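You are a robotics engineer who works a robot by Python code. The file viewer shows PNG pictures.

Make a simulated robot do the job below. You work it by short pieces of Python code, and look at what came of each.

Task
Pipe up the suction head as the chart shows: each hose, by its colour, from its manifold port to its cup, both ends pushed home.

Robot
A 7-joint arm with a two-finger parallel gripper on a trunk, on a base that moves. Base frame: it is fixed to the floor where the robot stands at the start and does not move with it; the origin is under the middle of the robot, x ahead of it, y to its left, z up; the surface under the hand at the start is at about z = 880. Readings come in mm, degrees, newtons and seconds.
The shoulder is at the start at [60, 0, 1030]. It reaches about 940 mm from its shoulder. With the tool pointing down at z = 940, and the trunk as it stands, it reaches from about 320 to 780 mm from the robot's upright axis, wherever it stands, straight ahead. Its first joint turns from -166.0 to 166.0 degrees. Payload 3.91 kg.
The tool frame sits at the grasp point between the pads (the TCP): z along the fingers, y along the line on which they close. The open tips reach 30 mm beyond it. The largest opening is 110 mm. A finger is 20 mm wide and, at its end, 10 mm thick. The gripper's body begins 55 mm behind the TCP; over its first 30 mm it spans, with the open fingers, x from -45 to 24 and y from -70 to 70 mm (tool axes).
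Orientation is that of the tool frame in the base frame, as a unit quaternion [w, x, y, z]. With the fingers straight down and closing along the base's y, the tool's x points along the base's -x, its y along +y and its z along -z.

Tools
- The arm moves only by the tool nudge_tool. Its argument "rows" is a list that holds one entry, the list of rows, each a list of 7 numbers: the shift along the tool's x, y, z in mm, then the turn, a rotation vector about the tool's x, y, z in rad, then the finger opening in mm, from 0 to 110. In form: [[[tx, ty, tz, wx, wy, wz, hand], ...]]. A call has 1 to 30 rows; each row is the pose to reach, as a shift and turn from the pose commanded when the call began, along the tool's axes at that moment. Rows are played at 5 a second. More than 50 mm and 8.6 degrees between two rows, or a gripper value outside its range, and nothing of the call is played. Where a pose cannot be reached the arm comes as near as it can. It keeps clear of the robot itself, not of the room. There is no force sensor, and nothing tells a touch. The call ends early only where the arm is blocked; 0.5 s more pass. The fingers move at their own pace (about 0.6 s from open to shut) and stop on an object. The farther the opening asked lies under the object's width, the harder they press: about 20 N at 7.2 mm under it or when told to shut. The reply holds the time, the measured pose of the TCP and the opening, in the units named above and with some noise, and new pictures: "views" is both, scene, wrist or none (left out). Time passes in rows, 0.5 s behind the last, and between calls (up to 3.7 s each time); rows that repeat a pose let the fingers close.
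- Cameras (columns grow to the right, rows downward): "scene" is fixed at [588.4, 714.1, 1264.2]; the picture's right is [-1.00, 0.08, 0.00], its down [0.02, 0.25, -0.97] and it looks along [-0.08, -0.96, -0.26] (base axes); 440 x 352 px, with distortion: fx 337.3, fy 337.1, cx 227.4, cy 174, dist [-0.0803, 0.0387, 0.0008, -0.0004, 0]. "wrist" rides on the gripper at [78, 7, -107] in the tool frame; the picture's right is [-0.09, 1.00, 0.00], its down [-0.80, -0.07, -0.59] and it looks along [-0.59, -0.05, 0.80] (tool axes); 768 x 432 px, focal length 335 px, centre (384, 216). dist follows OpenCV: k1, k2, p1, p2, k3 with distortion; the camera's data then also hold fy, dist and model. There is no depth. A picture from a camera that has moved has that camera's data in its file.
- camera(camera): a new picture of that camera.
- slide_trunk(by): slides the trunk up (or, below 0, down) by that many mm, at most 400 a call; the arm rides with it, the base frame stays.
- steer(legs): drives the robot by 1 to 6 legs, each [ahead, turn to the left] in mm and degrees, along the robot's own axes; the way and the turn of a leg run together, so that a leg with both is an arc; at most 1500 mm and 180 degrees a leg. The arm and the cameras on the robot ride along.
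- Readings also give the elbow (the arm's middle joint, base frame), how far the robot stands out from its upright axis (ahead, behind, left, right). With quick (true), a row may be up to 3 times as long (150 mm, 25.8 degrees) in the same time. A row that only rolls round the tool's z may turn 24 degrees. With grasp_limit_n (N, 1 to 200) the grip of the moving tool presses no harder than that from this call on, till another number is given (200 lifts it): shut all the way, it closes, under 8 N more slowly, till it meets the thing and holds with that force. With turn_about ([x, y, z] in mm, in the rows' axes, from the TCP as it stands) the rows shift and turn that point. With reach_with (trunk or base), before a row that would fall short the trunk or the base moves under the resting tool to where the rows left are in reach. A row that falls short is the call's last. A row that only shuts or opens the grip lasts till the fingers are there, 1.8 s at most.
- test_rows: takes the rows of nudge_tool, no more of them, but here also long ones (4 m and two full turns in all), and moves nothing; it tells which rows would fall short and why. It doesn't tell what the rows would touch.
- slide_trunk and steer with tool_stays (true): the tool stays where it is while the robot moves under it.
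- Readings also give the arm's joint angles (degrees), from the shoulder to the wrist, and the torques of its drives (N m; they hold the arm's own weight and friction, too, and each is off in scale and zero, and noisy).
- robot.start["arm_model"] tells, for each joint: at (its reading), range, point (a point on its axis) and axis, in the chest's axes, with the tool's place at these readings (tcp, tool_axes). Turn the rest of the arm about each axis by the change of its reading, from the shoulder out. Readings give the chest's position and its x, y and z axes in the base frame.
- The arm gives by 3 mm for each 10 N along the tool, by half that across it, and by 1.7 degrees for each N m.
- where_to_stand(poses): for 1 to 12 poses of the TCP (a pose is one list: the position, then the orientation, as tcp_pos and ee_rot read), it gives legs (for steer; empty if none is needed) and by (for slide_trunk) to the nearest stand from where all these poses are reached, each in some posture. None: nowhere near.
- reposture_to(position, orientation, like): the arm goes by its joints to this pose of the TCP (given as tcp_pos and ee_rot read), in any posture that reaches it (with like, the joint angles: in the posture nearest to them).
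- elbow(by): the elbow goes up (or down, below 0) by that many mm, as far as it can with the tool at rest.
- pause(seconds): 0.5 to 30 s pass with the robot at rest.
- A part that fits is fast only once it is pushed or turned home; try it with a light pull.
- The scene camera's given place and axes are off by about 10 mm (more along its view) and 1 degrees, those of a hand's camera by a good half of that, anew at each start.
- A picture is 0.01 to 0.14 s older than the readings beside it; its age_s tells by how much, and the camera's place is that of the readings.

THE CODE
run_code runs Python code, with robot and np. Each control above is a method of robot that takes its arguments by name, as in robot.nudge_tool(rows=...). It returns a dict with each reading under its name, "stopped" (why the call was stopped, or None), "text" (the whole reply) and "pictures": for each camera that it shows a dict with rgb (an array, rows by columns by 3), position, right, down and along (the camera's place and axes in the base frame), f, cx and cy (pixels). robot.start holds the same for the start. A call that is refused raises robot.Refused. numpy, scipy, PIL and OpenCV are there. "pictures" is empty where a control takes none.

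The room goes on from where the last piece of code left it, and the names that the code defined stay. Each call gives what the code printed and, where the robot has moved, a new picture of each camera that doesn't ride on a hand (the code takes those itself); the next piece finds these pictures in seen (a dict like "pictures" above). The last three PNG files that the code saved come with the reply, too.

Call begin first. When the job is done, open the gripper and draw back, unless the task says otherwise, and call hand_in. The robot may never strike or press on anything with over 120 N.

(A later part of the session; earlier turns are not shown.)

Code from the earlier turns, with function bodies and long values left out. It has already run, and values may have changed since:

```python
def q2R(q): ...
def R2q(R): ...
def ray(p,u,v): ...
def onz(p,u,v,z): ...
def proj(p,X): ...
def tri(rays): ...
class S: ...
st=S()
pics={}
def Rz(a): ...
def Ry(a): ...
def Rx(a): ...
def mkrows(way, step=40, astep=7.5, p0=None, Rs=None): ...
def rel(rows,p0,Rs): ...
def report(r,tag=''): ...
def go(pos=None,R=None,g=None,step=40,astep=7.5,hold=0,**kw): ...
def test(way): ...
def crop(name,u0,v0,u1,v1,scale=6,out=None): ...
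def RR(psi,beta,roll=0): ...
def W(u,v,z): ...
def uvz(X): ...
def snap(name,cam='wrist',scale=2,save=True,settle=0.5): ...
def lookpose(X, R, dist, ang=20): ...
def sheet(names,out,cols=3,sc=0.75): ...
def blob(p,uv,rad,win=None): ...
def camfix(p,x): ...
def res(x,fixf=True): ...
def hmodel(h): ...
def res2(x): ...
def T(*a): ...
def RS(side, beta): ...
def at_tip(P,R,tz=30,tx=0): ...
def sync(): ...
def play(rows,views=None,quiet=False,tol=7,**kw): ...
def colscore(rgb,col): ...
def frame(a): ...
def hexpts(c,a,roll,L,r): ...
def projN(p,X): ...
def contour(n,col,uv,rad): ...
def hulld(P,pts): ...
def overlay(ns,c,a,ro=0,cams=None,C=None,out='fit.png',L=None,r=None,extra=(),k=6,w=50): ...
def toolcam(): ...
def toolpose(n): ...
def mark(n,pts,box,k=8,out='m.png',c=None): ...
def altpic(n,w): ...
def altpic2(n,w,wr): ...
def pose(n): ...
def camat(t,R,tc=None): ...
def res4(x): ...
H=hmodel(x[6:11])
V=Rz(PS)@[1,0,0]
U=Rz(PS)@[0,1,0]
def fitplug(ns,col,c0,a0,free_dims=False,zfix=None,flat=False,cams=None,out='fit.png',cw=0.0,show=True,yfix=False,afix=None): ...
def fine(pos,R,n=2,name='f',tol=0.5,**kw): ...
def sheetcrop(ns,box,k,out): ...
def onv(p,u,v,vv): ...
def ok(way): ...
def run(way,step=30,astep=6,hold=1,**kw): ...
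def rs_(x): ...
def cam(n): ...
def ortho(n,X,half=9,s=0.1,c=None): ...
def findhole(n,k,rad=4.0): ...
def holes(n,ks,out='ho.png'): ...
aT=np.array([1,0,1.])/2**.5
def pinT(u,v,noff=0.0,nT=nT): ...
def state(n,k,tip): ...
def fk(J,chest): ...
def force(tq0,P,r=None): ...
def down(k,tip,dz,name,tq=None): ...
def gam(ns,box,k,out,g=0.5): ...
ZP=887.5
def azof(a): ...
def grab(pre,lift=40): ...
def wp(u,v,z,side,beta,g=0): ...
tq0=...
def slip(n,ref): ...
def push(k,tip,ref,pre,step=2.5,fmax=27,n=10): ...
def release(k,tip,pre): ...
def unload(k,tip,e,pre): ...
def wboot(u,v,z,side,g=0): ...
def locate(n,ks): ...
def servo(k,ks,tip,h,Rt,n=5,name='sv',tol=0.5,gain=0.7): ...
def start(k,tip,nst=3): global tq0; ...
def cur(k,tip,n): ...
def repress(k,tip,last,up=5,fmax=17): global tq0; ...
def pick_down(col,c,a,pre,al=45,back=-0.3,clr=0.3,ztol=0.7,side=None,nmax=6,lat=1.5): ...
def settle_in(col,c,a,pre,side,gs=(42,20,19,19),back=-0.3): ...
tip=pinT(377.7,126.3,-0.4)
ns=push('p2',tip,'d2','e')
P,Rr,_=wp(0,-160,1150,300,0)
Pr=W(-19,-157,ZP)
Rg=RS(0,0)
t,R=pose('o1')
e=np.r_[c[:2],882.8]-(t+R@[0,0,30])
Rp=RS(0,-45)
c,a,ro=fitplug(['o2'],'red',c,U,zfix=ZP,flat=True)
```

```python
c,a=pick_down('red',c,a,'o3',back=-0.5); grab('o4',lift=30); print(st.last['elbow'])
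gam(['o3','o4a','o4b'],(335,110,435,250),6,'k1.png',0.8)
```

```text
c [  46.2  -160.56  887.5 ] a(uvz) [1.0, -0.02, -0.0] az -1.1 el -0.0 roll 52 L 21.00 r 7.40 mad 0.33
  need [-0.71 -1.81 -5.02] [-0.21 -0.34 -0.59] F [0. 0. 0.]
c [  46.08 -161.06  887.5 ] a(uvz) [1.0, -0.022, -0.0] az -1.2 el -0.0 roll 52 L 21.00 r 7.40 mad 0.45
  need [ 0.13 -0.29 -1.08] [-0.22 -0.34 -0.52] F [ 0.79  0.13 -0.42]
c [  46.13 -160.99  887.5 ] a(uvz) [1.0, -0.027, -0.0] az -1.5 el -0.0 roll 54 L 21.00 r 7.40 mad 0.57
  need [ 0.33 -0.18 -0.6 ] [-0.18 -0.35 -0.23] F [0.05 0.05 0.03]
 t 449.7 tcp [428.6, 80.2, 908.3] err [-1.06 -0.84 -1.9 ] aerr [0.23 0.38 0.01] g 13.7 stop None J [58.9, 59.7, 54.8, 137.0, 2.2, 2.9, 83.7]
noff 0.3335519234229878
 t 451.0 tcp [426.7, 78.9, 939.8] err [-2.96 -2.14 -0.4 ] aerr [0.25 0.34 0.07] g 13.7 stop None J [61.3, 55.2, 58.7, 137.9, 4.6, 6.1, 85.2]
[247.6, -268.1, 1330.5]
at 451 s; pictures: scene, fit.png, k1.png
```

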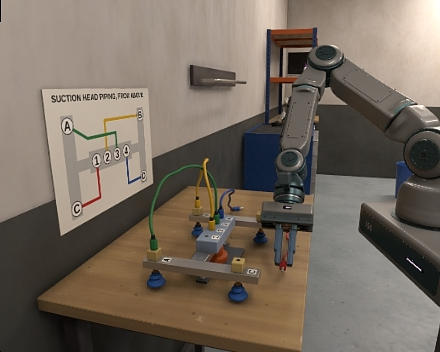

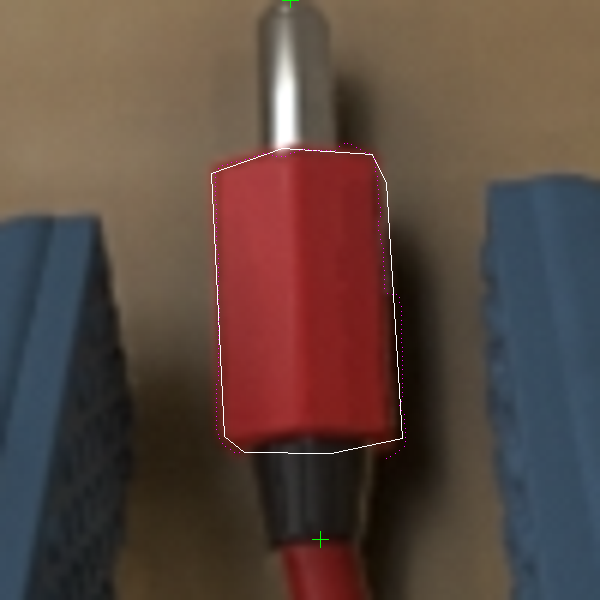

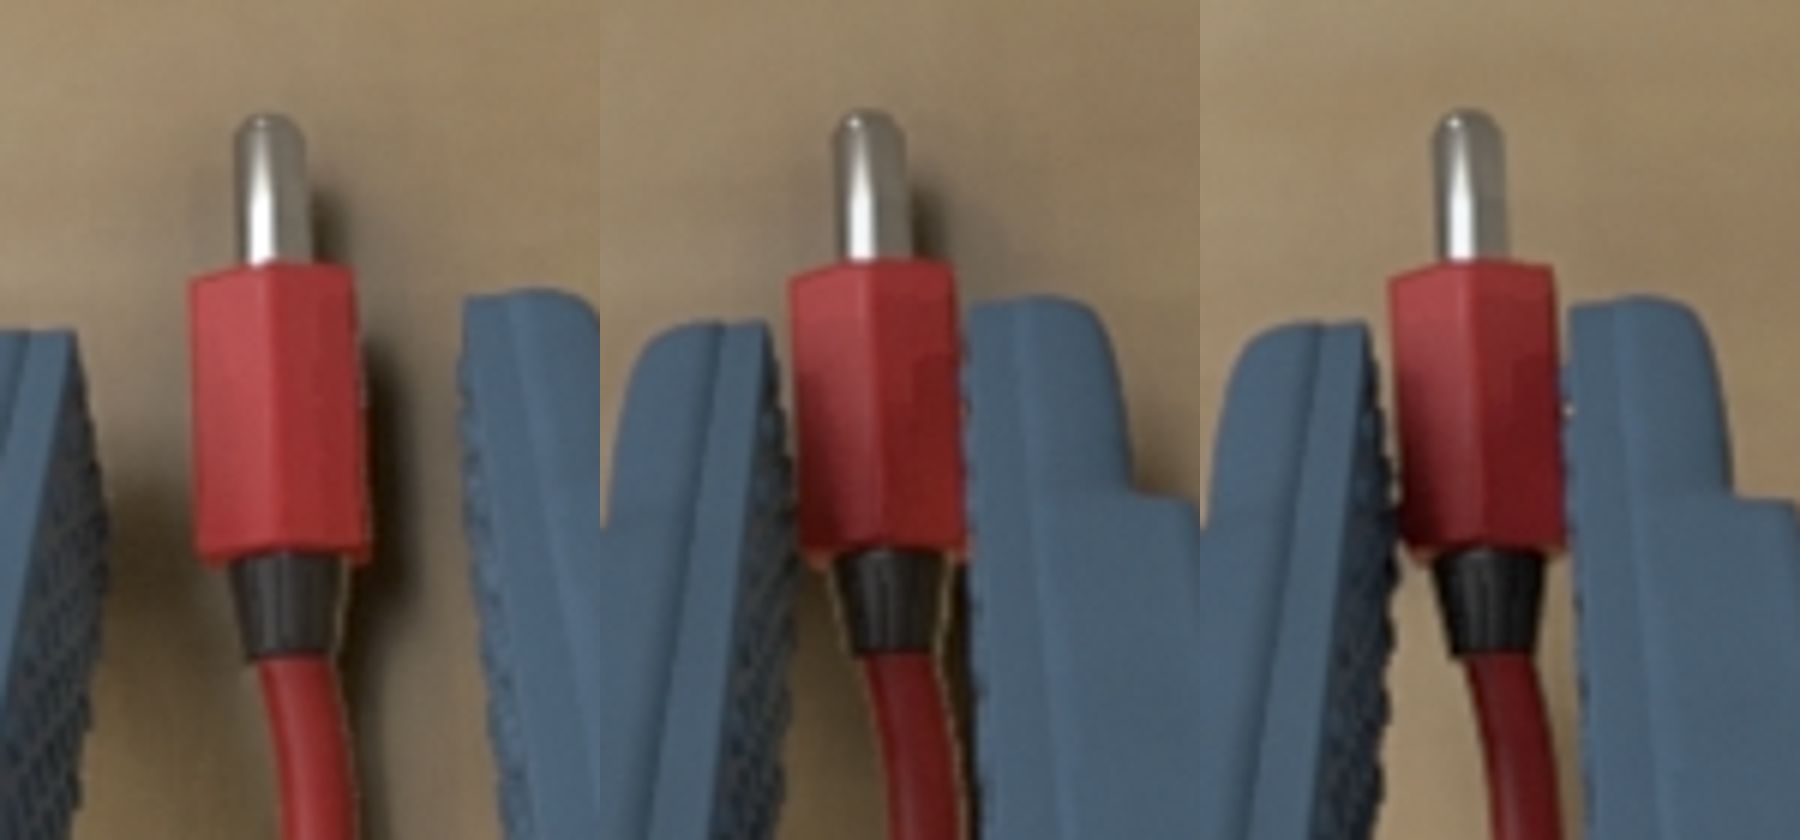

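```python
run([wp(52,-168,985,0,-35),wp(70,-172,1018,2,-5),wp(95,-170,1018,8,30)],step=12,astep=4); print(st.last['elbow']); snap('p0')
run([wp(120,-135,1015,14,45),wp(125,-85,1010,16,45)],step=10,astep=4); snap('p1'); snap('s',cam='scene',save=False); crop('s',140,100,360,320,5,'s.png'); print(st.last['elbow'])
```

```text
t 456.4 tcp [450.2, 162.6, 1043.7] err [ 1.73 -1.01 -0.28] aerr [0.15 0.25 0.02] g 13.6 stop None J [-9.3, 33.5, 27.7, 103.3, -28.3, 77.3, 167.6]
[291.6, 53.3, 1429.9]
 t 459.8 tcp [542.9, 167.6, 1029.3] err [-1.07 -0.56 -1.91] aerr [0.27 0.23 0.13] g 13.6 stop None J [-23.9, 51.9, 5.1, 71.4, -22.4, 98.6, 158.5]
[354.5, 135.1, 1333.7]
at 461 s; pictures: scene, p0.png, p1.png, s.png
```

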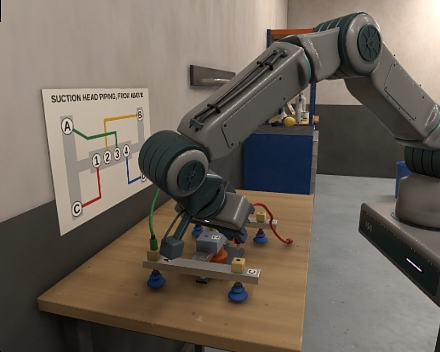

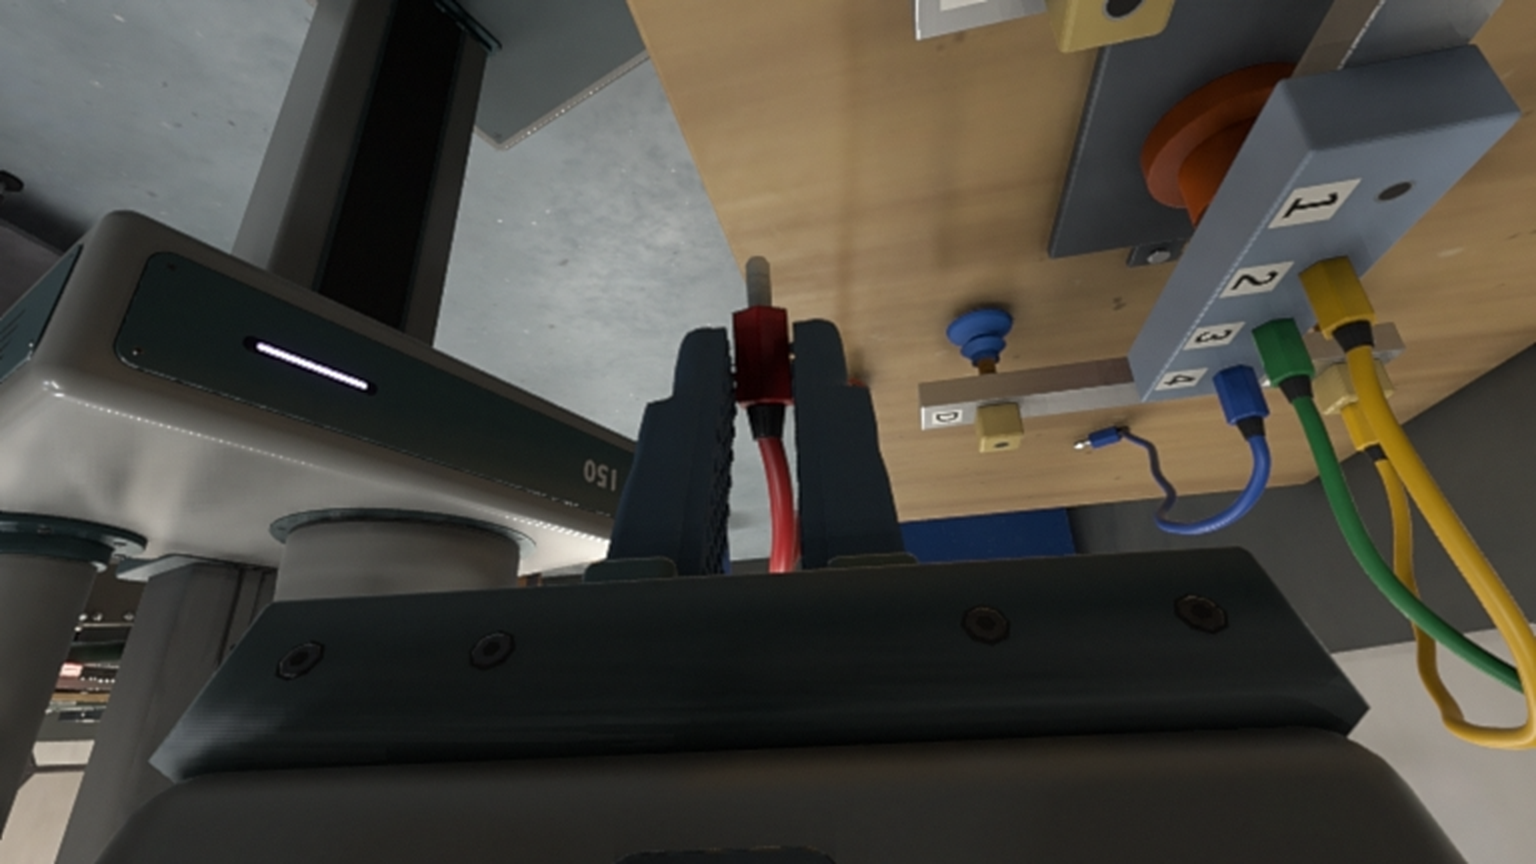

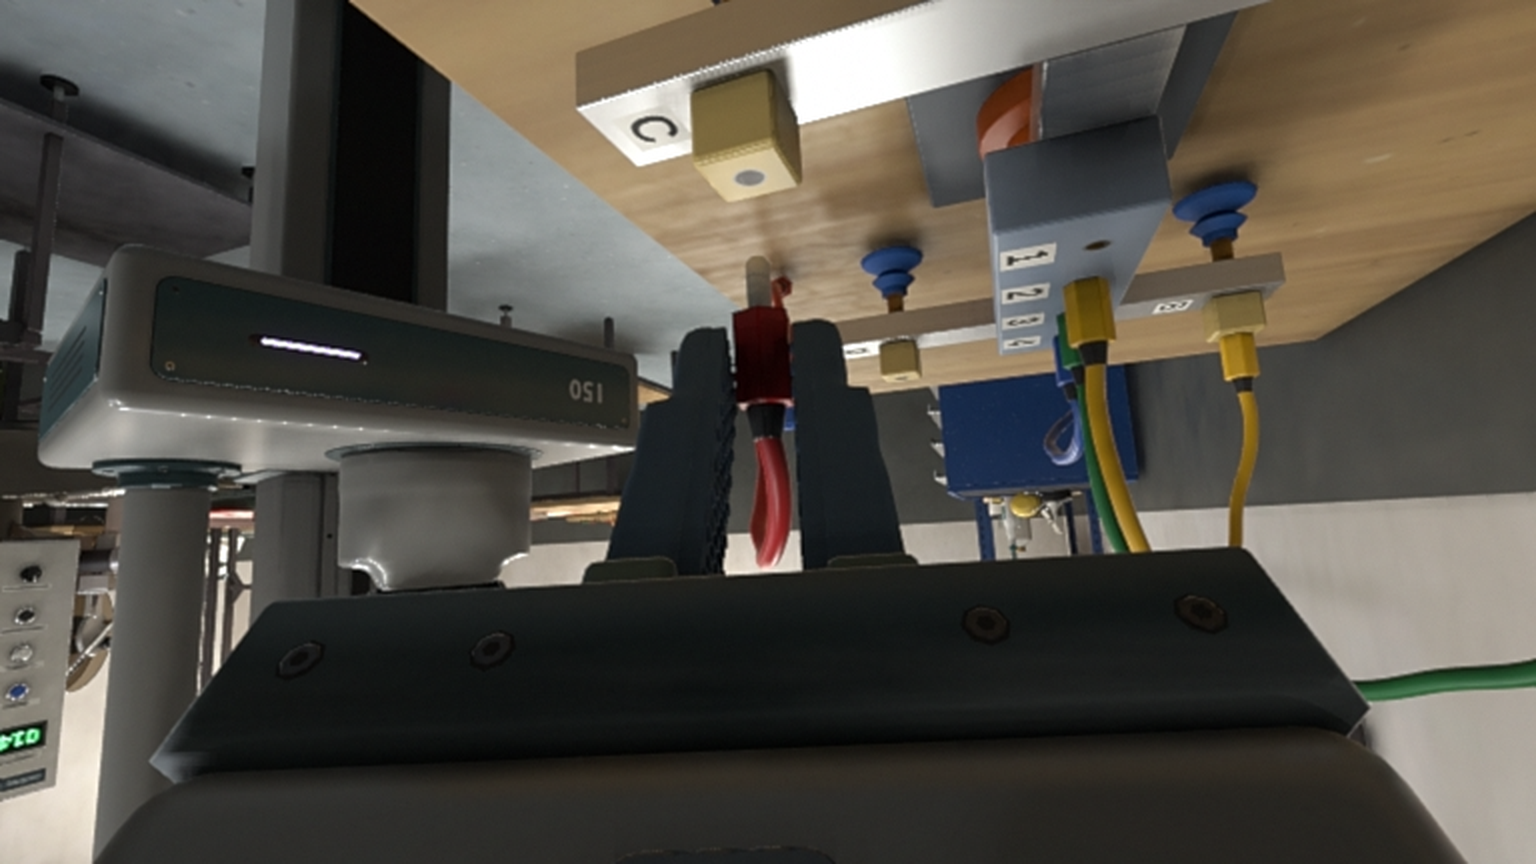

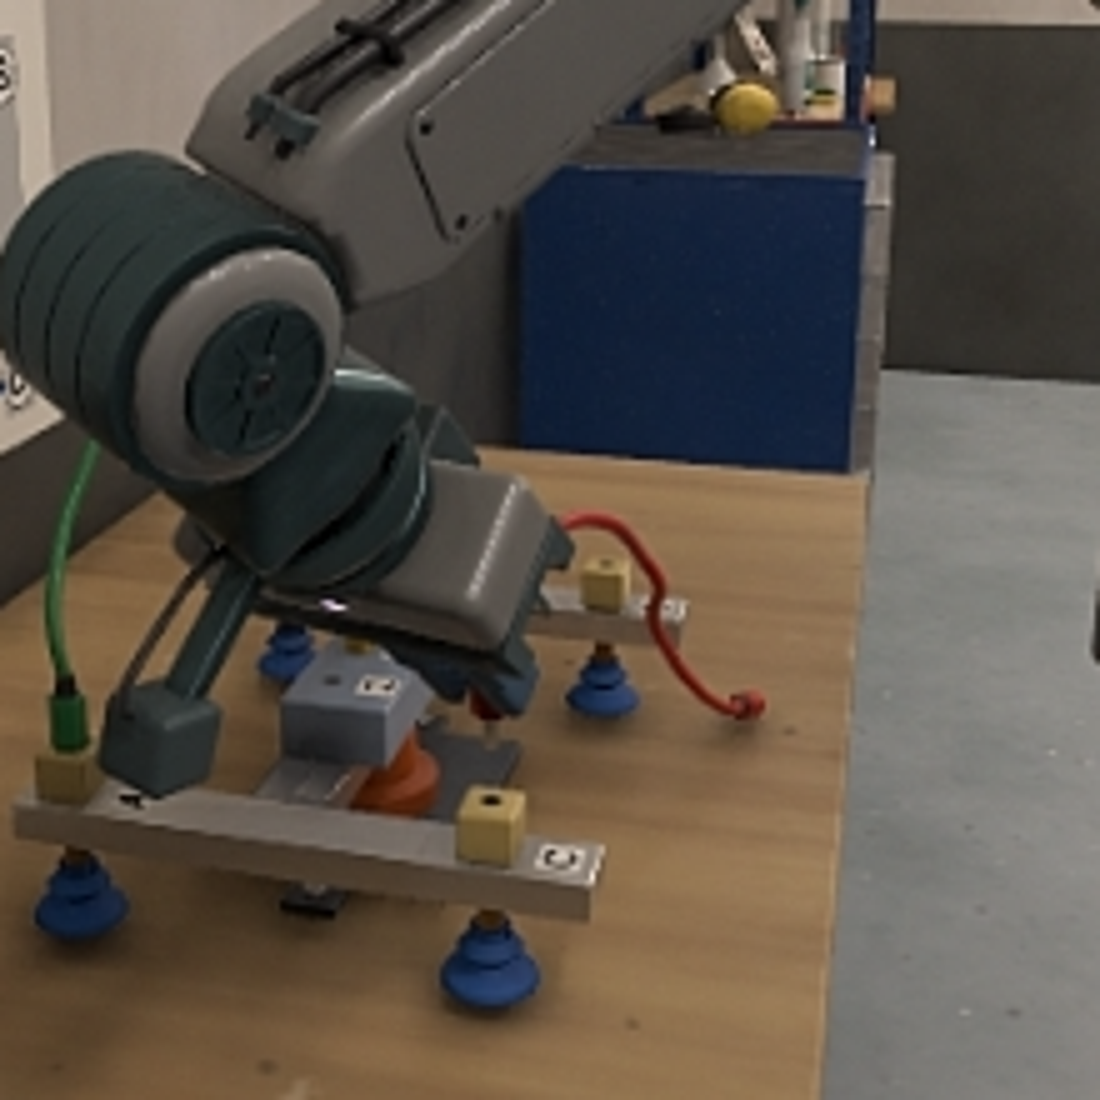

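```python
print(ok([(st.pos-[0,0,50],st.R,0)]))
gam(['o4b','p1'],(335,60,435,250),5,'k2.png',0.7)
tip=pinT(378.8,127.7,0.0); print(tip,(tip-[0,0,30])@aT)
Ri=RS(16,45)
servo('C',['C','p1'],tip,9,Ri,n=2); servo('C',['C','p1'],tip,4,Ri,n=5)
mark('sv',[tip],(340,90,420,200),8,'m1.png')
```

```text
True
[18.01  0.31 48.01] 25.464053652504333
  pin-hole u -0.28 v 1.02 z 20.40 n 2 corr [ 0.24 -0.36 -1.32] ang [-0.24 -0.2  -0.06]
  pin-hole u 0.66 v -0.14 z 10.99 n 2 corr [ 0.35 -0.28 -0.24] ang [-0.23 -0.21 -0.06]
  pin-hole u -0.45 v -0.70 z 8.26 n 2 corr [ 0.19  0.45 -0.59] ang [-0.24 -0.15 -0.1 ]
  pin-hole u -0.37 v -0.73 z 8.33 n 2 corr [ 0.19  0.58 -0.53] ang [-0.25 -0.15 -0.11]
  pin-hole u 0.66 v -0.06 z 5.03 n 2 corr [0.57 0.57 0.4 ] ang [-0.27 -0.19 -0.22]
  pin-hole u 0.14 v 0.12 z 4.80 n 2 corr [0.64 0.06 0.17] ang [-0.28 -0.2  -0.18]
at 468 s; pictures: scene, k2.png, m1.png
```

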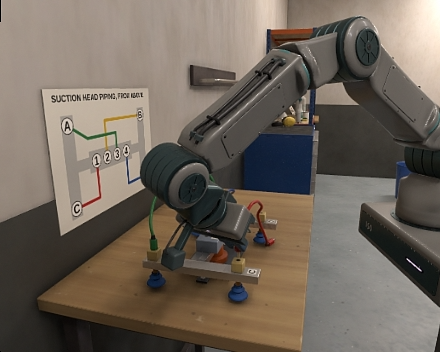

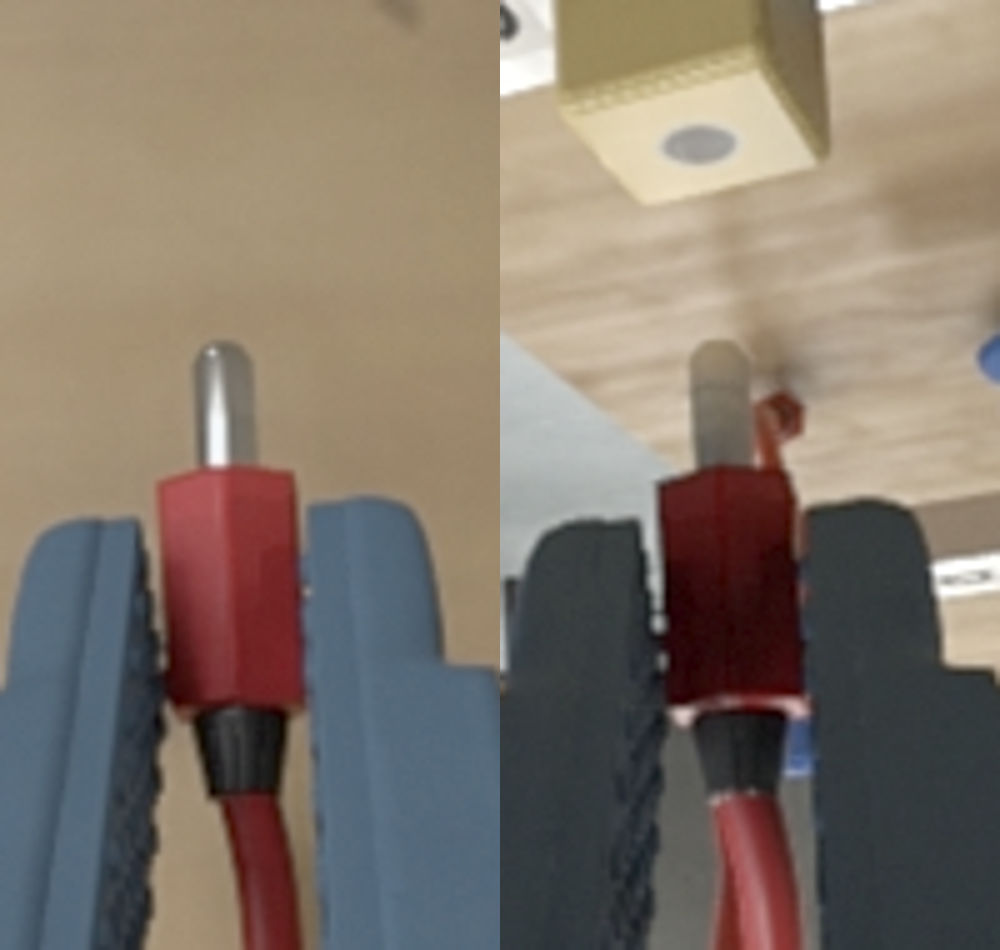

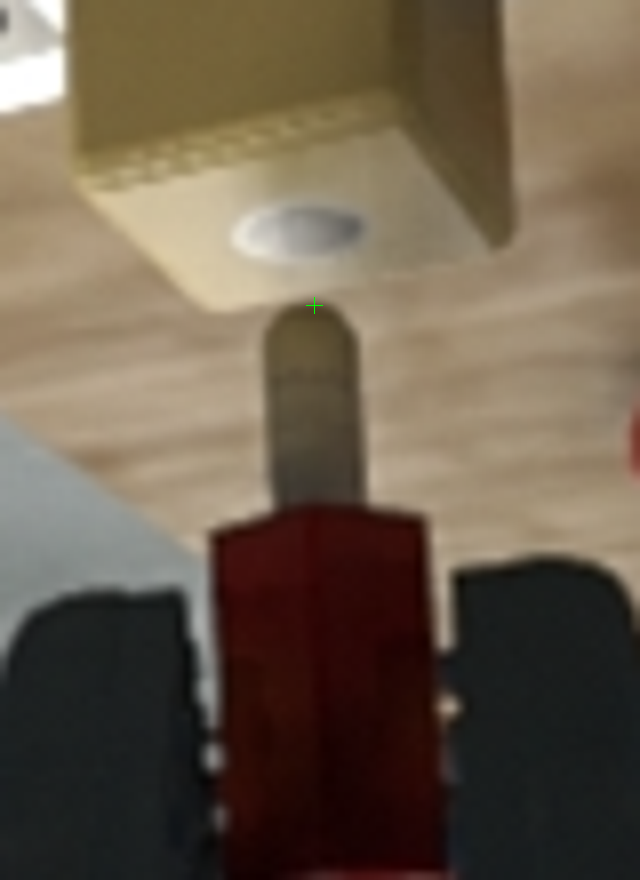

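```python
snap('p2'); snap('s',cam='scene',save=False); crop('s',200,160,320,300,8,'s.png')
```

```text
at 469 s; pictures: scene, p2.png, s.png
```

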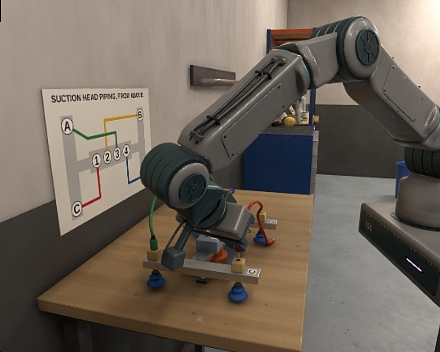

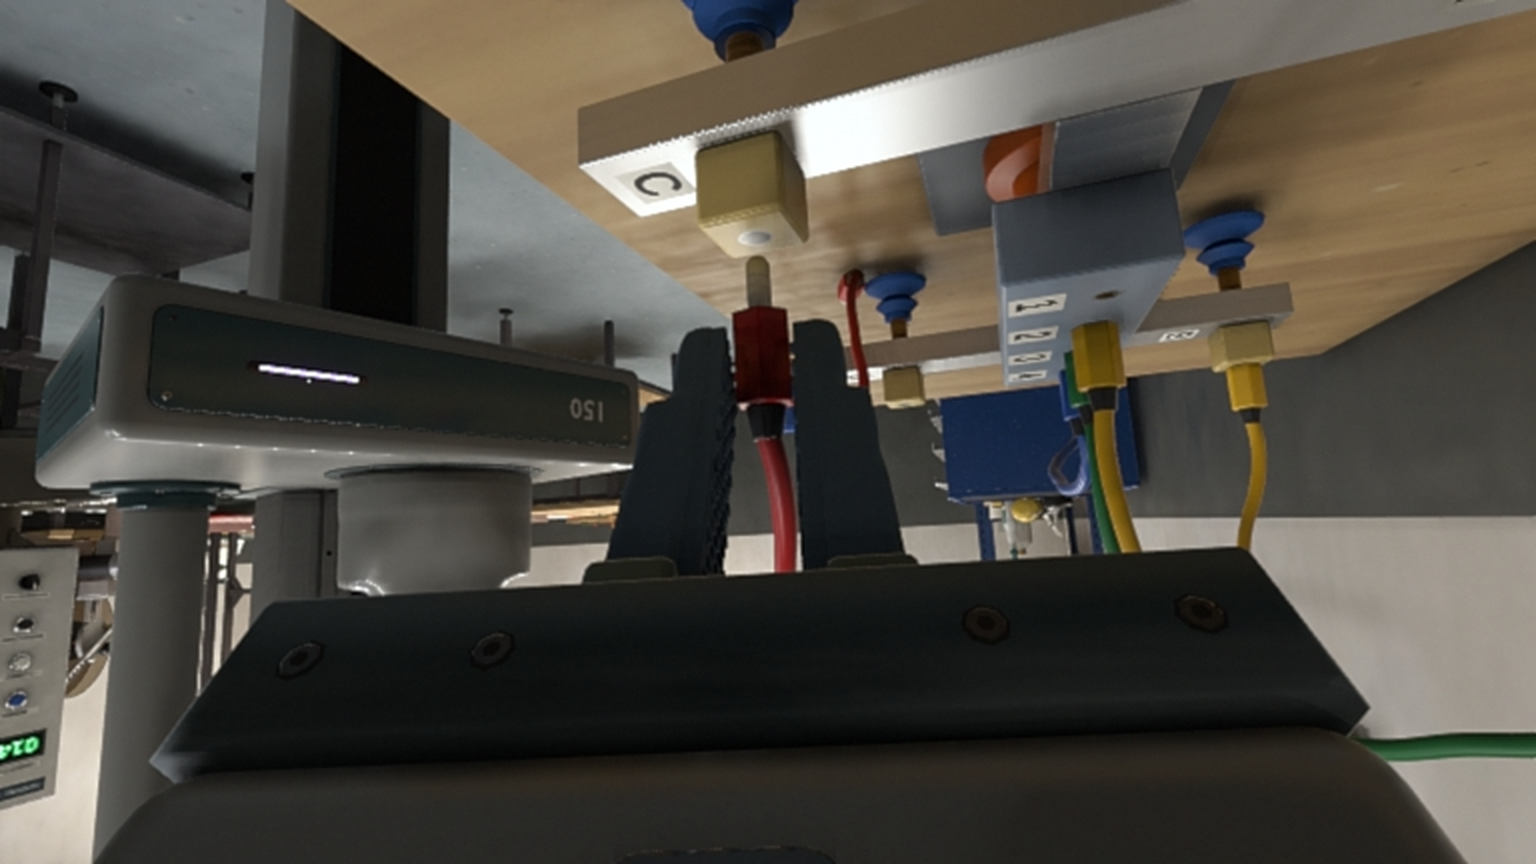

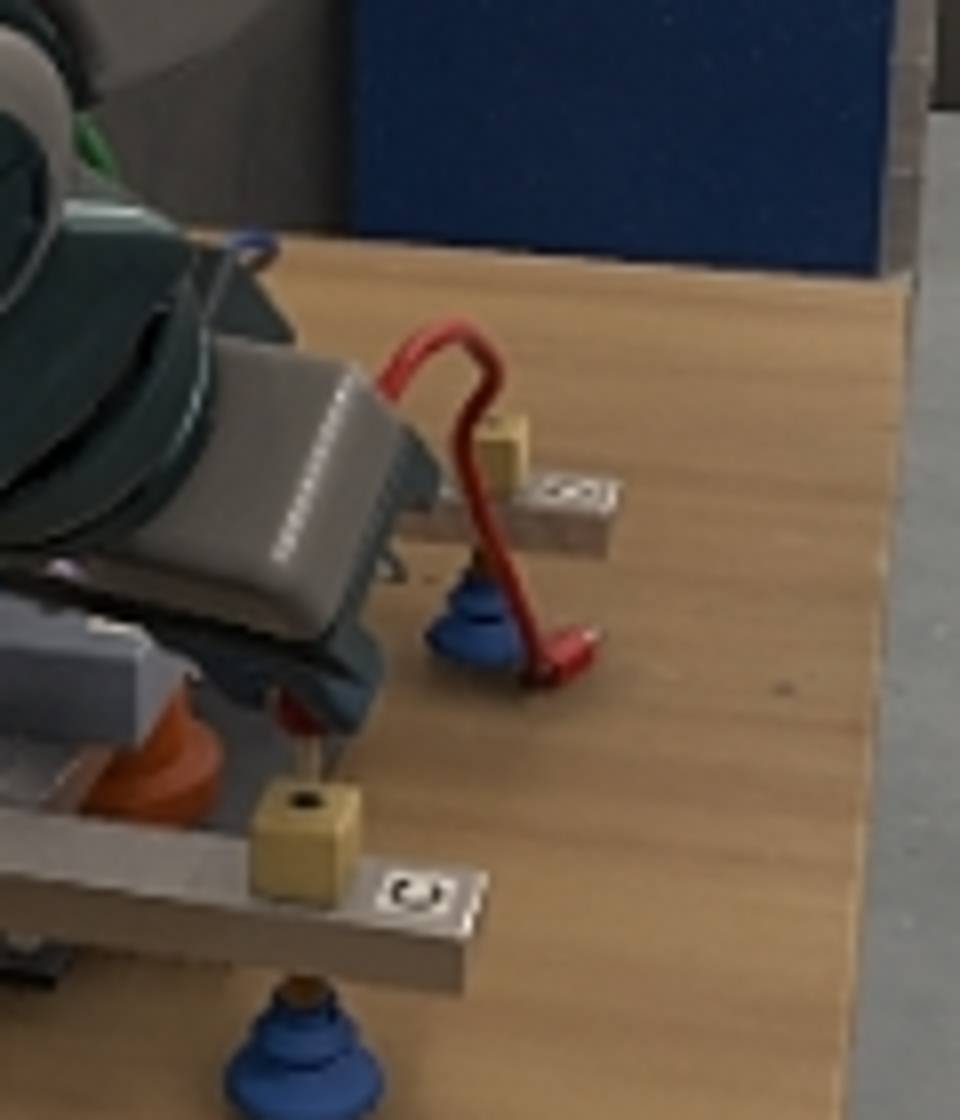

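```python
start('C',tip)
e=cur('C',tip,'d2') if 'd2' in pics else None
F=force(tq0,H['C'])[0]
if F[2]<7 and e[2]<-2:
    ns=push('C',tip,'d2','e'); gam(ns[-4:],(345,100,415,240),6,'k2.png',0.7)
```

```text
d0 pin u -1.28 v -0.64 z 1.77 | cmd u -0.55 v 0.23 z 2.26 g 13.6 F [-0.03 -0.09 -0.03]
d1 pin u -1.36 v -0.63 z -2.19 | cmd u -0.55 v 0.23 z -0.74 g 13.6 F [0.22 0.15 0.4 ]
d2 pin u -0.67 v -0.98 z -4.18 | cmd u -0.55 v 0.23 z -3.74 g 13.7 F [-0.44  0.08  2.53]
e0 pin u -0.56 v -1.34 z -6.01 | cmd u -0.55 v 0.23 z -6.24 g 13.7 F [ 0.82 -0.09  4.2 ]
     slip 0.0 depth 6.0
e1 pin u -0.38 v -0.61 z -8.06 | cmd u -0.55 v 0.23 z -8.74 g 13.7 F [-0.49  0.04  4.7 ]
     slip 0.0 depth 8.1
e2 pin u -0.22 v -0.78 z -8.11 | cmd u -0.55 v 0.23 z -11.24 g 13.7 F [-0.22  2.18  7.46]
     slip 0.0 depth 8.1
e3 pin u -0.03 v -0.67 z -10.27 | cmd u -0.55 v 0.23 z -13.74 g 13.6 F [-0.99  1.3  11.36]
     slip 0.0 depth 10.2
e4 pin u -0.18 v 0.60 z -12.79 | cmd u -0.55 v 0.23 z -16.24 g 13.6 F [-0.34  2.15 11.28]
     slip 0.1 depth 12.7
e5 pin u -0.23 v -0.47 z -15.41 | cmd u -0.55 v 0.23 z -18.74 g 13.6 F [ 0.76  1.72 12.25]
     slip 0.1 depth 15.3
e6 pin u 0.57 v -0.08 z -16.05 | cmd u -0.55 v 0.23 z -21.24 g 13.6 F [ 0.61 -0.21 15.86]
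     slip 1.0 depth 15.0
at 480 s; pictures: scene, k1.png, k2.png
```

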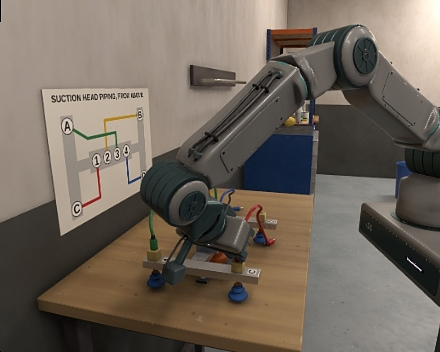

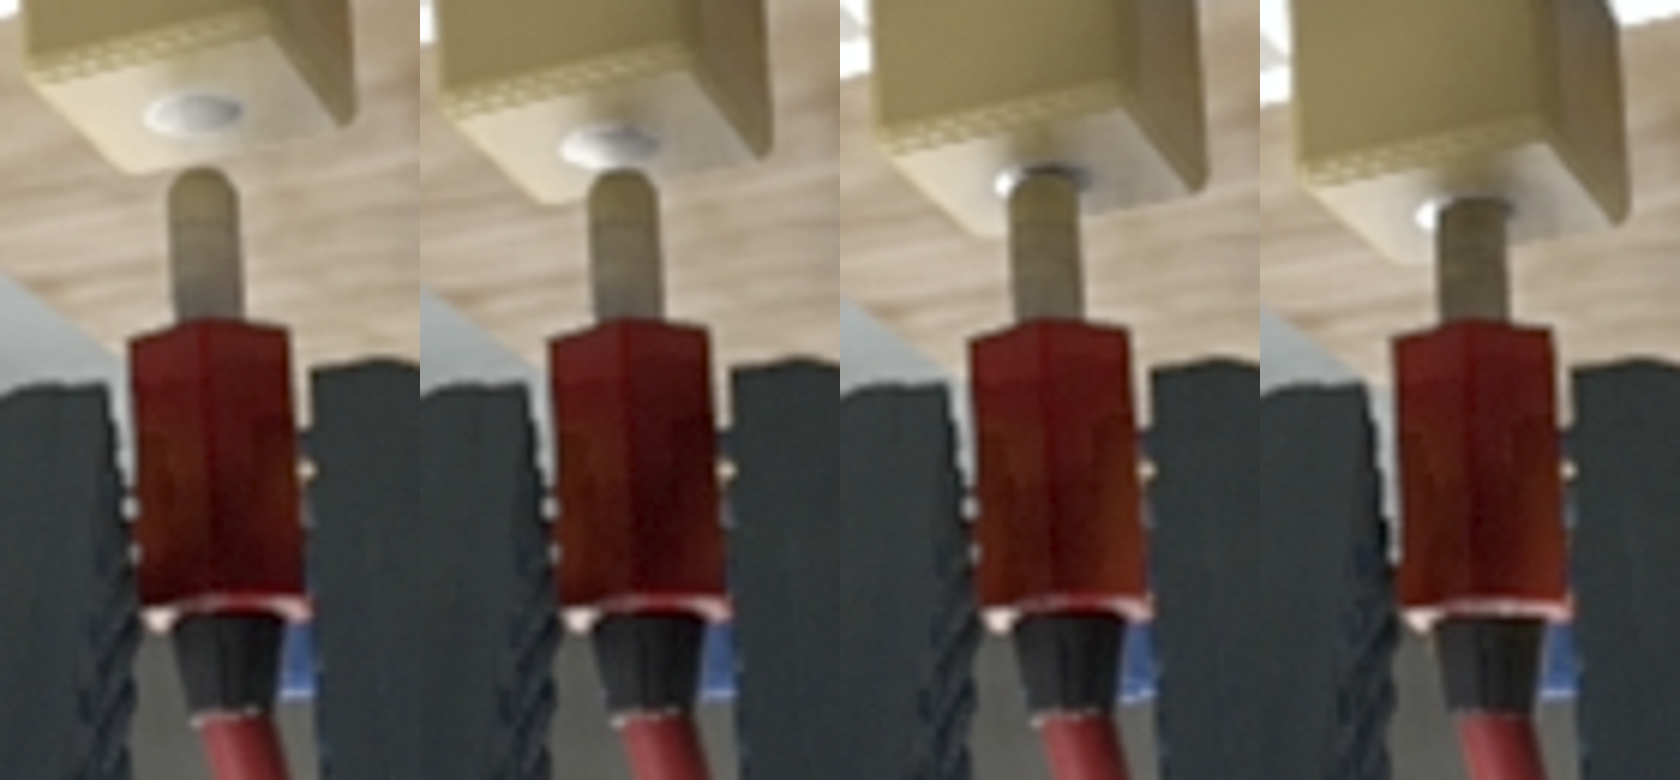

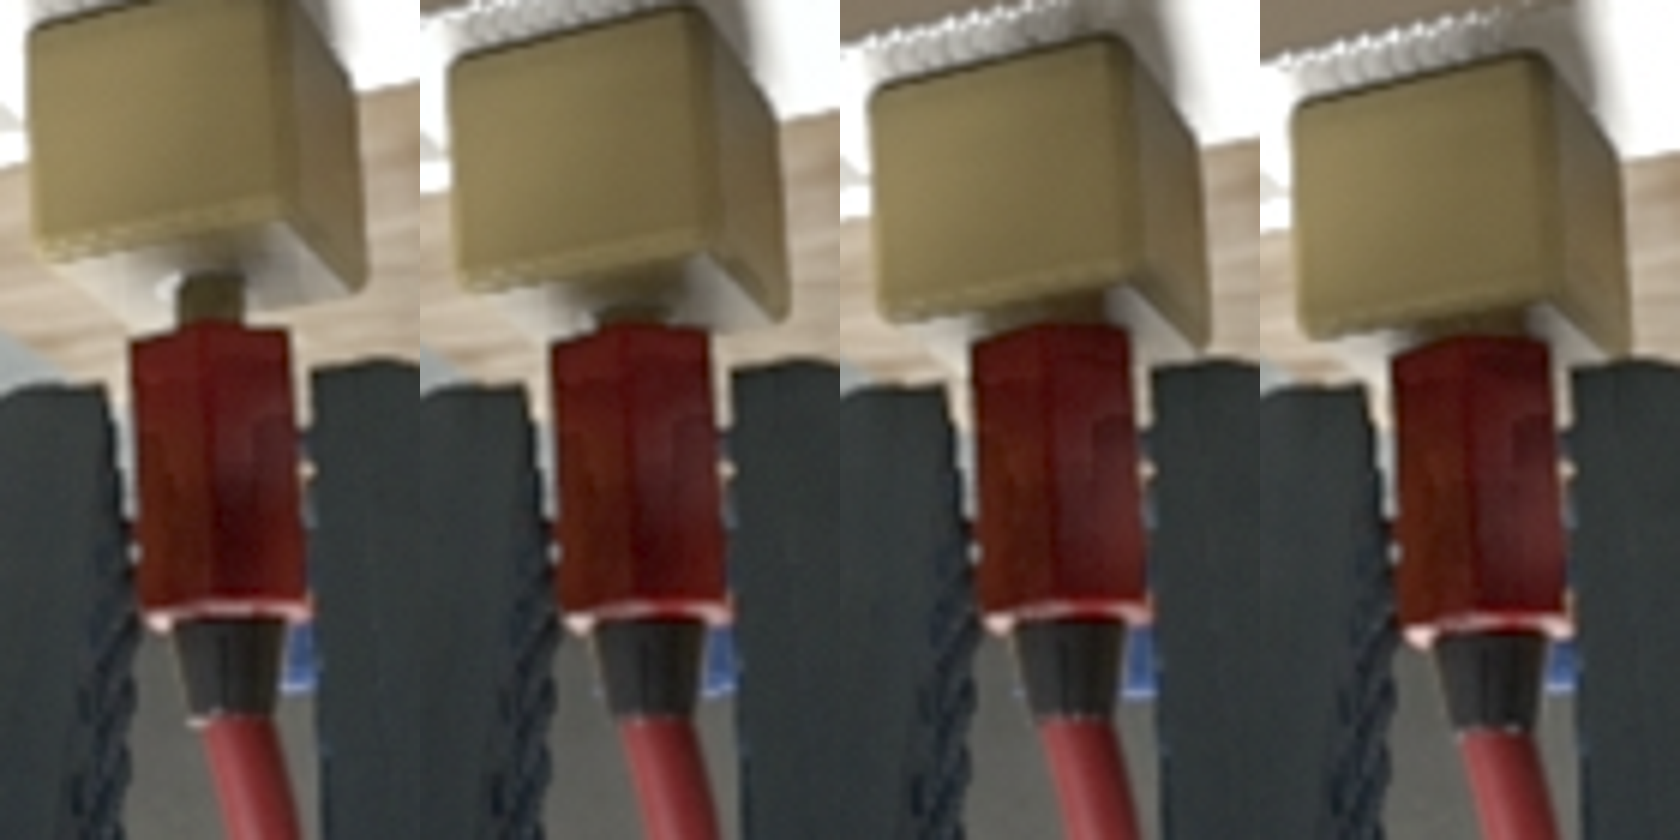

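```python
unload('C',tip,cur('C',tip,ns[-1]),'e')
go(st.pos+[0,0,2],g=28,step=4,quiet=True); run([(st.pos-st.R[:,2]*35,st.R,28)],step=15,quiet=True); snap('q0',save=False)
run([wp(150,-120,1100,5,35,28),wp(90,-170,1130,-40,10,28),wp(20,-170,1130,-90,0,28)],step=25,astep=6)
run([wp(-60,-160,1090,-130,-10,28),wp(-100,-150,1010,-165,-25,28)],step=25,astep=6); snap('q1'); snap('s',cam='scene',save=False); crop('s',180,130,340,300,6,'s.png'); print(st.last['elbow'])
```

```text
eu pin u 0.46 v 0.19 z -15.98 | cmd u -0.55 v 0.23 z -17.05 g 13.6 F [2.3  3.45 2.99]
 t 490.0 tcp [417.0, 77.1, 1158.3] err [-0.11 -2.28 -1.7 ] aerr [ 0.06  0.34 -0.02] g 28.4 stop None J [-1.9, 1.3, 10.5, 119.1, -0.2, 60.0, 31.5]
 t 493.1 tcp [404.6, -31.1, 1037.2] err [ 0.73 -1.04  0.01] aerr [0.26 0.28 0.34] g 28.4 stop None J [3.5, 18.4, 10.7, 124.8, -26.0, 57.5, -31.0]
[216.2, 0.6, 1480.0]
at 494 s; pictures: scene, q1.png, s.png
```

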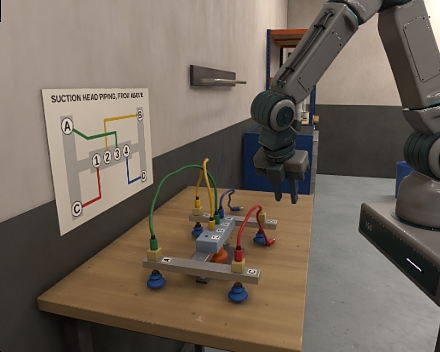

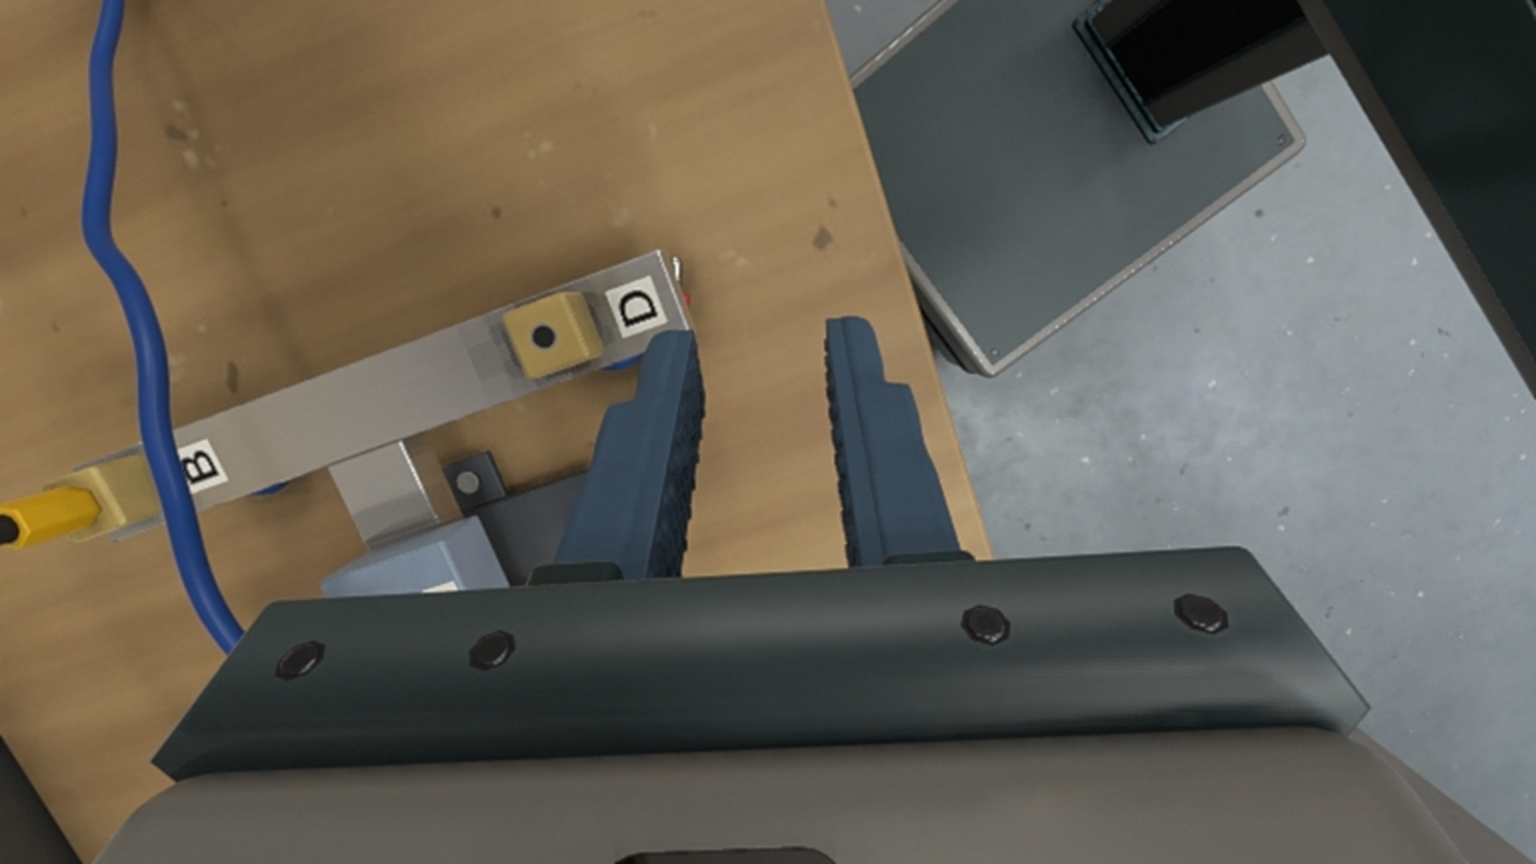

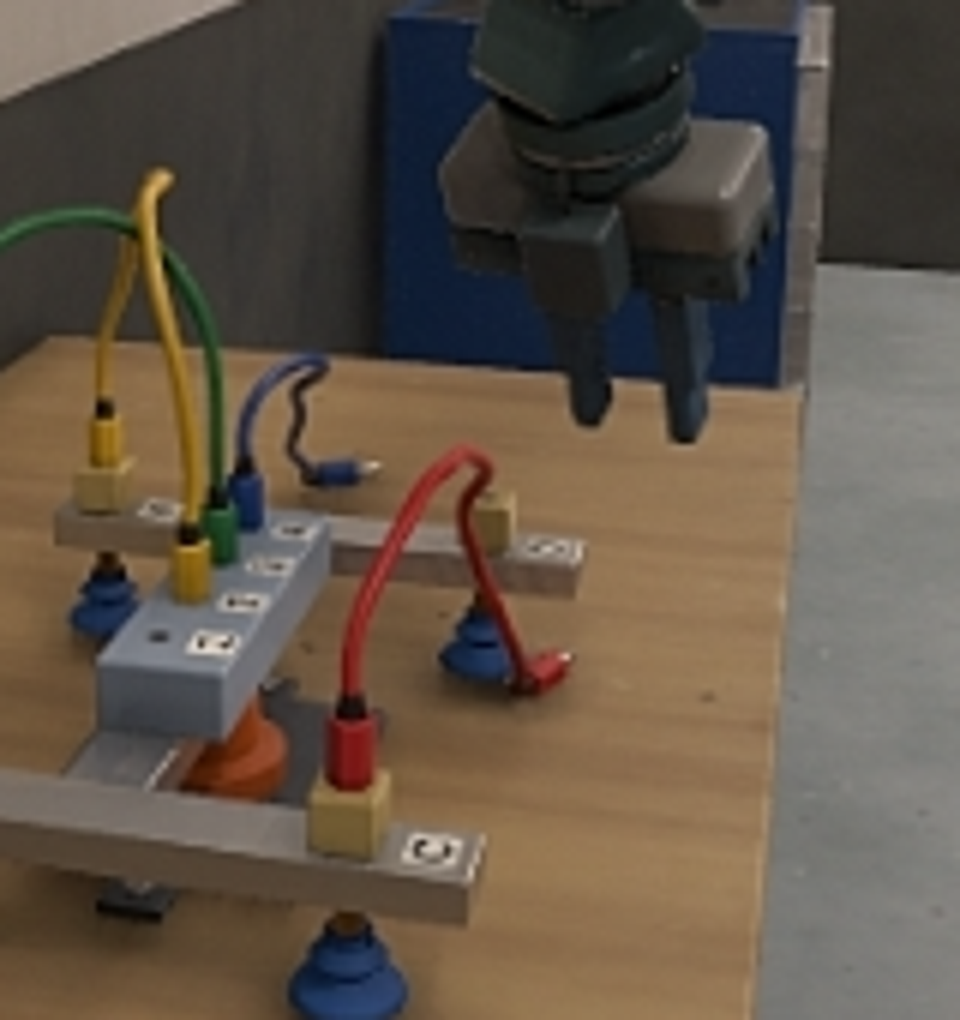

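```python
run([wp(-90,-165,1020,-120,0,60),wp(-80,-165,990,-95,12,70)],step=20,astep=5); snap('q2'); print(st.last['elbow'])
run([wp(-70,-170,990,-50,10,70)],step=20,astep=5); snap('q3')
```

```text
t 497.7 tcp [381.3, -15.0, 1018.1] err [-1.78  0.24 -1.24] aerr [ 0.    0.2  -0.01] g 70.4 stop None J [4.1, 5.5, 3.2, 144.8, -9.6, 18.6, 22.0]
[134.8, -4.6, 1502.1]
 t 500.4 tcp [385.8, -1.5, 1018.1] err [ 0.8  -0.3  -1.44] aerr [-0.1   0.03 -0.22] g 70.4 stop None J [-9.5, 8.6, -4.3, 140.1, -18.2, 28.3, 80.4]
at 501 s; pictures: scene, q2.png, q3.png
```

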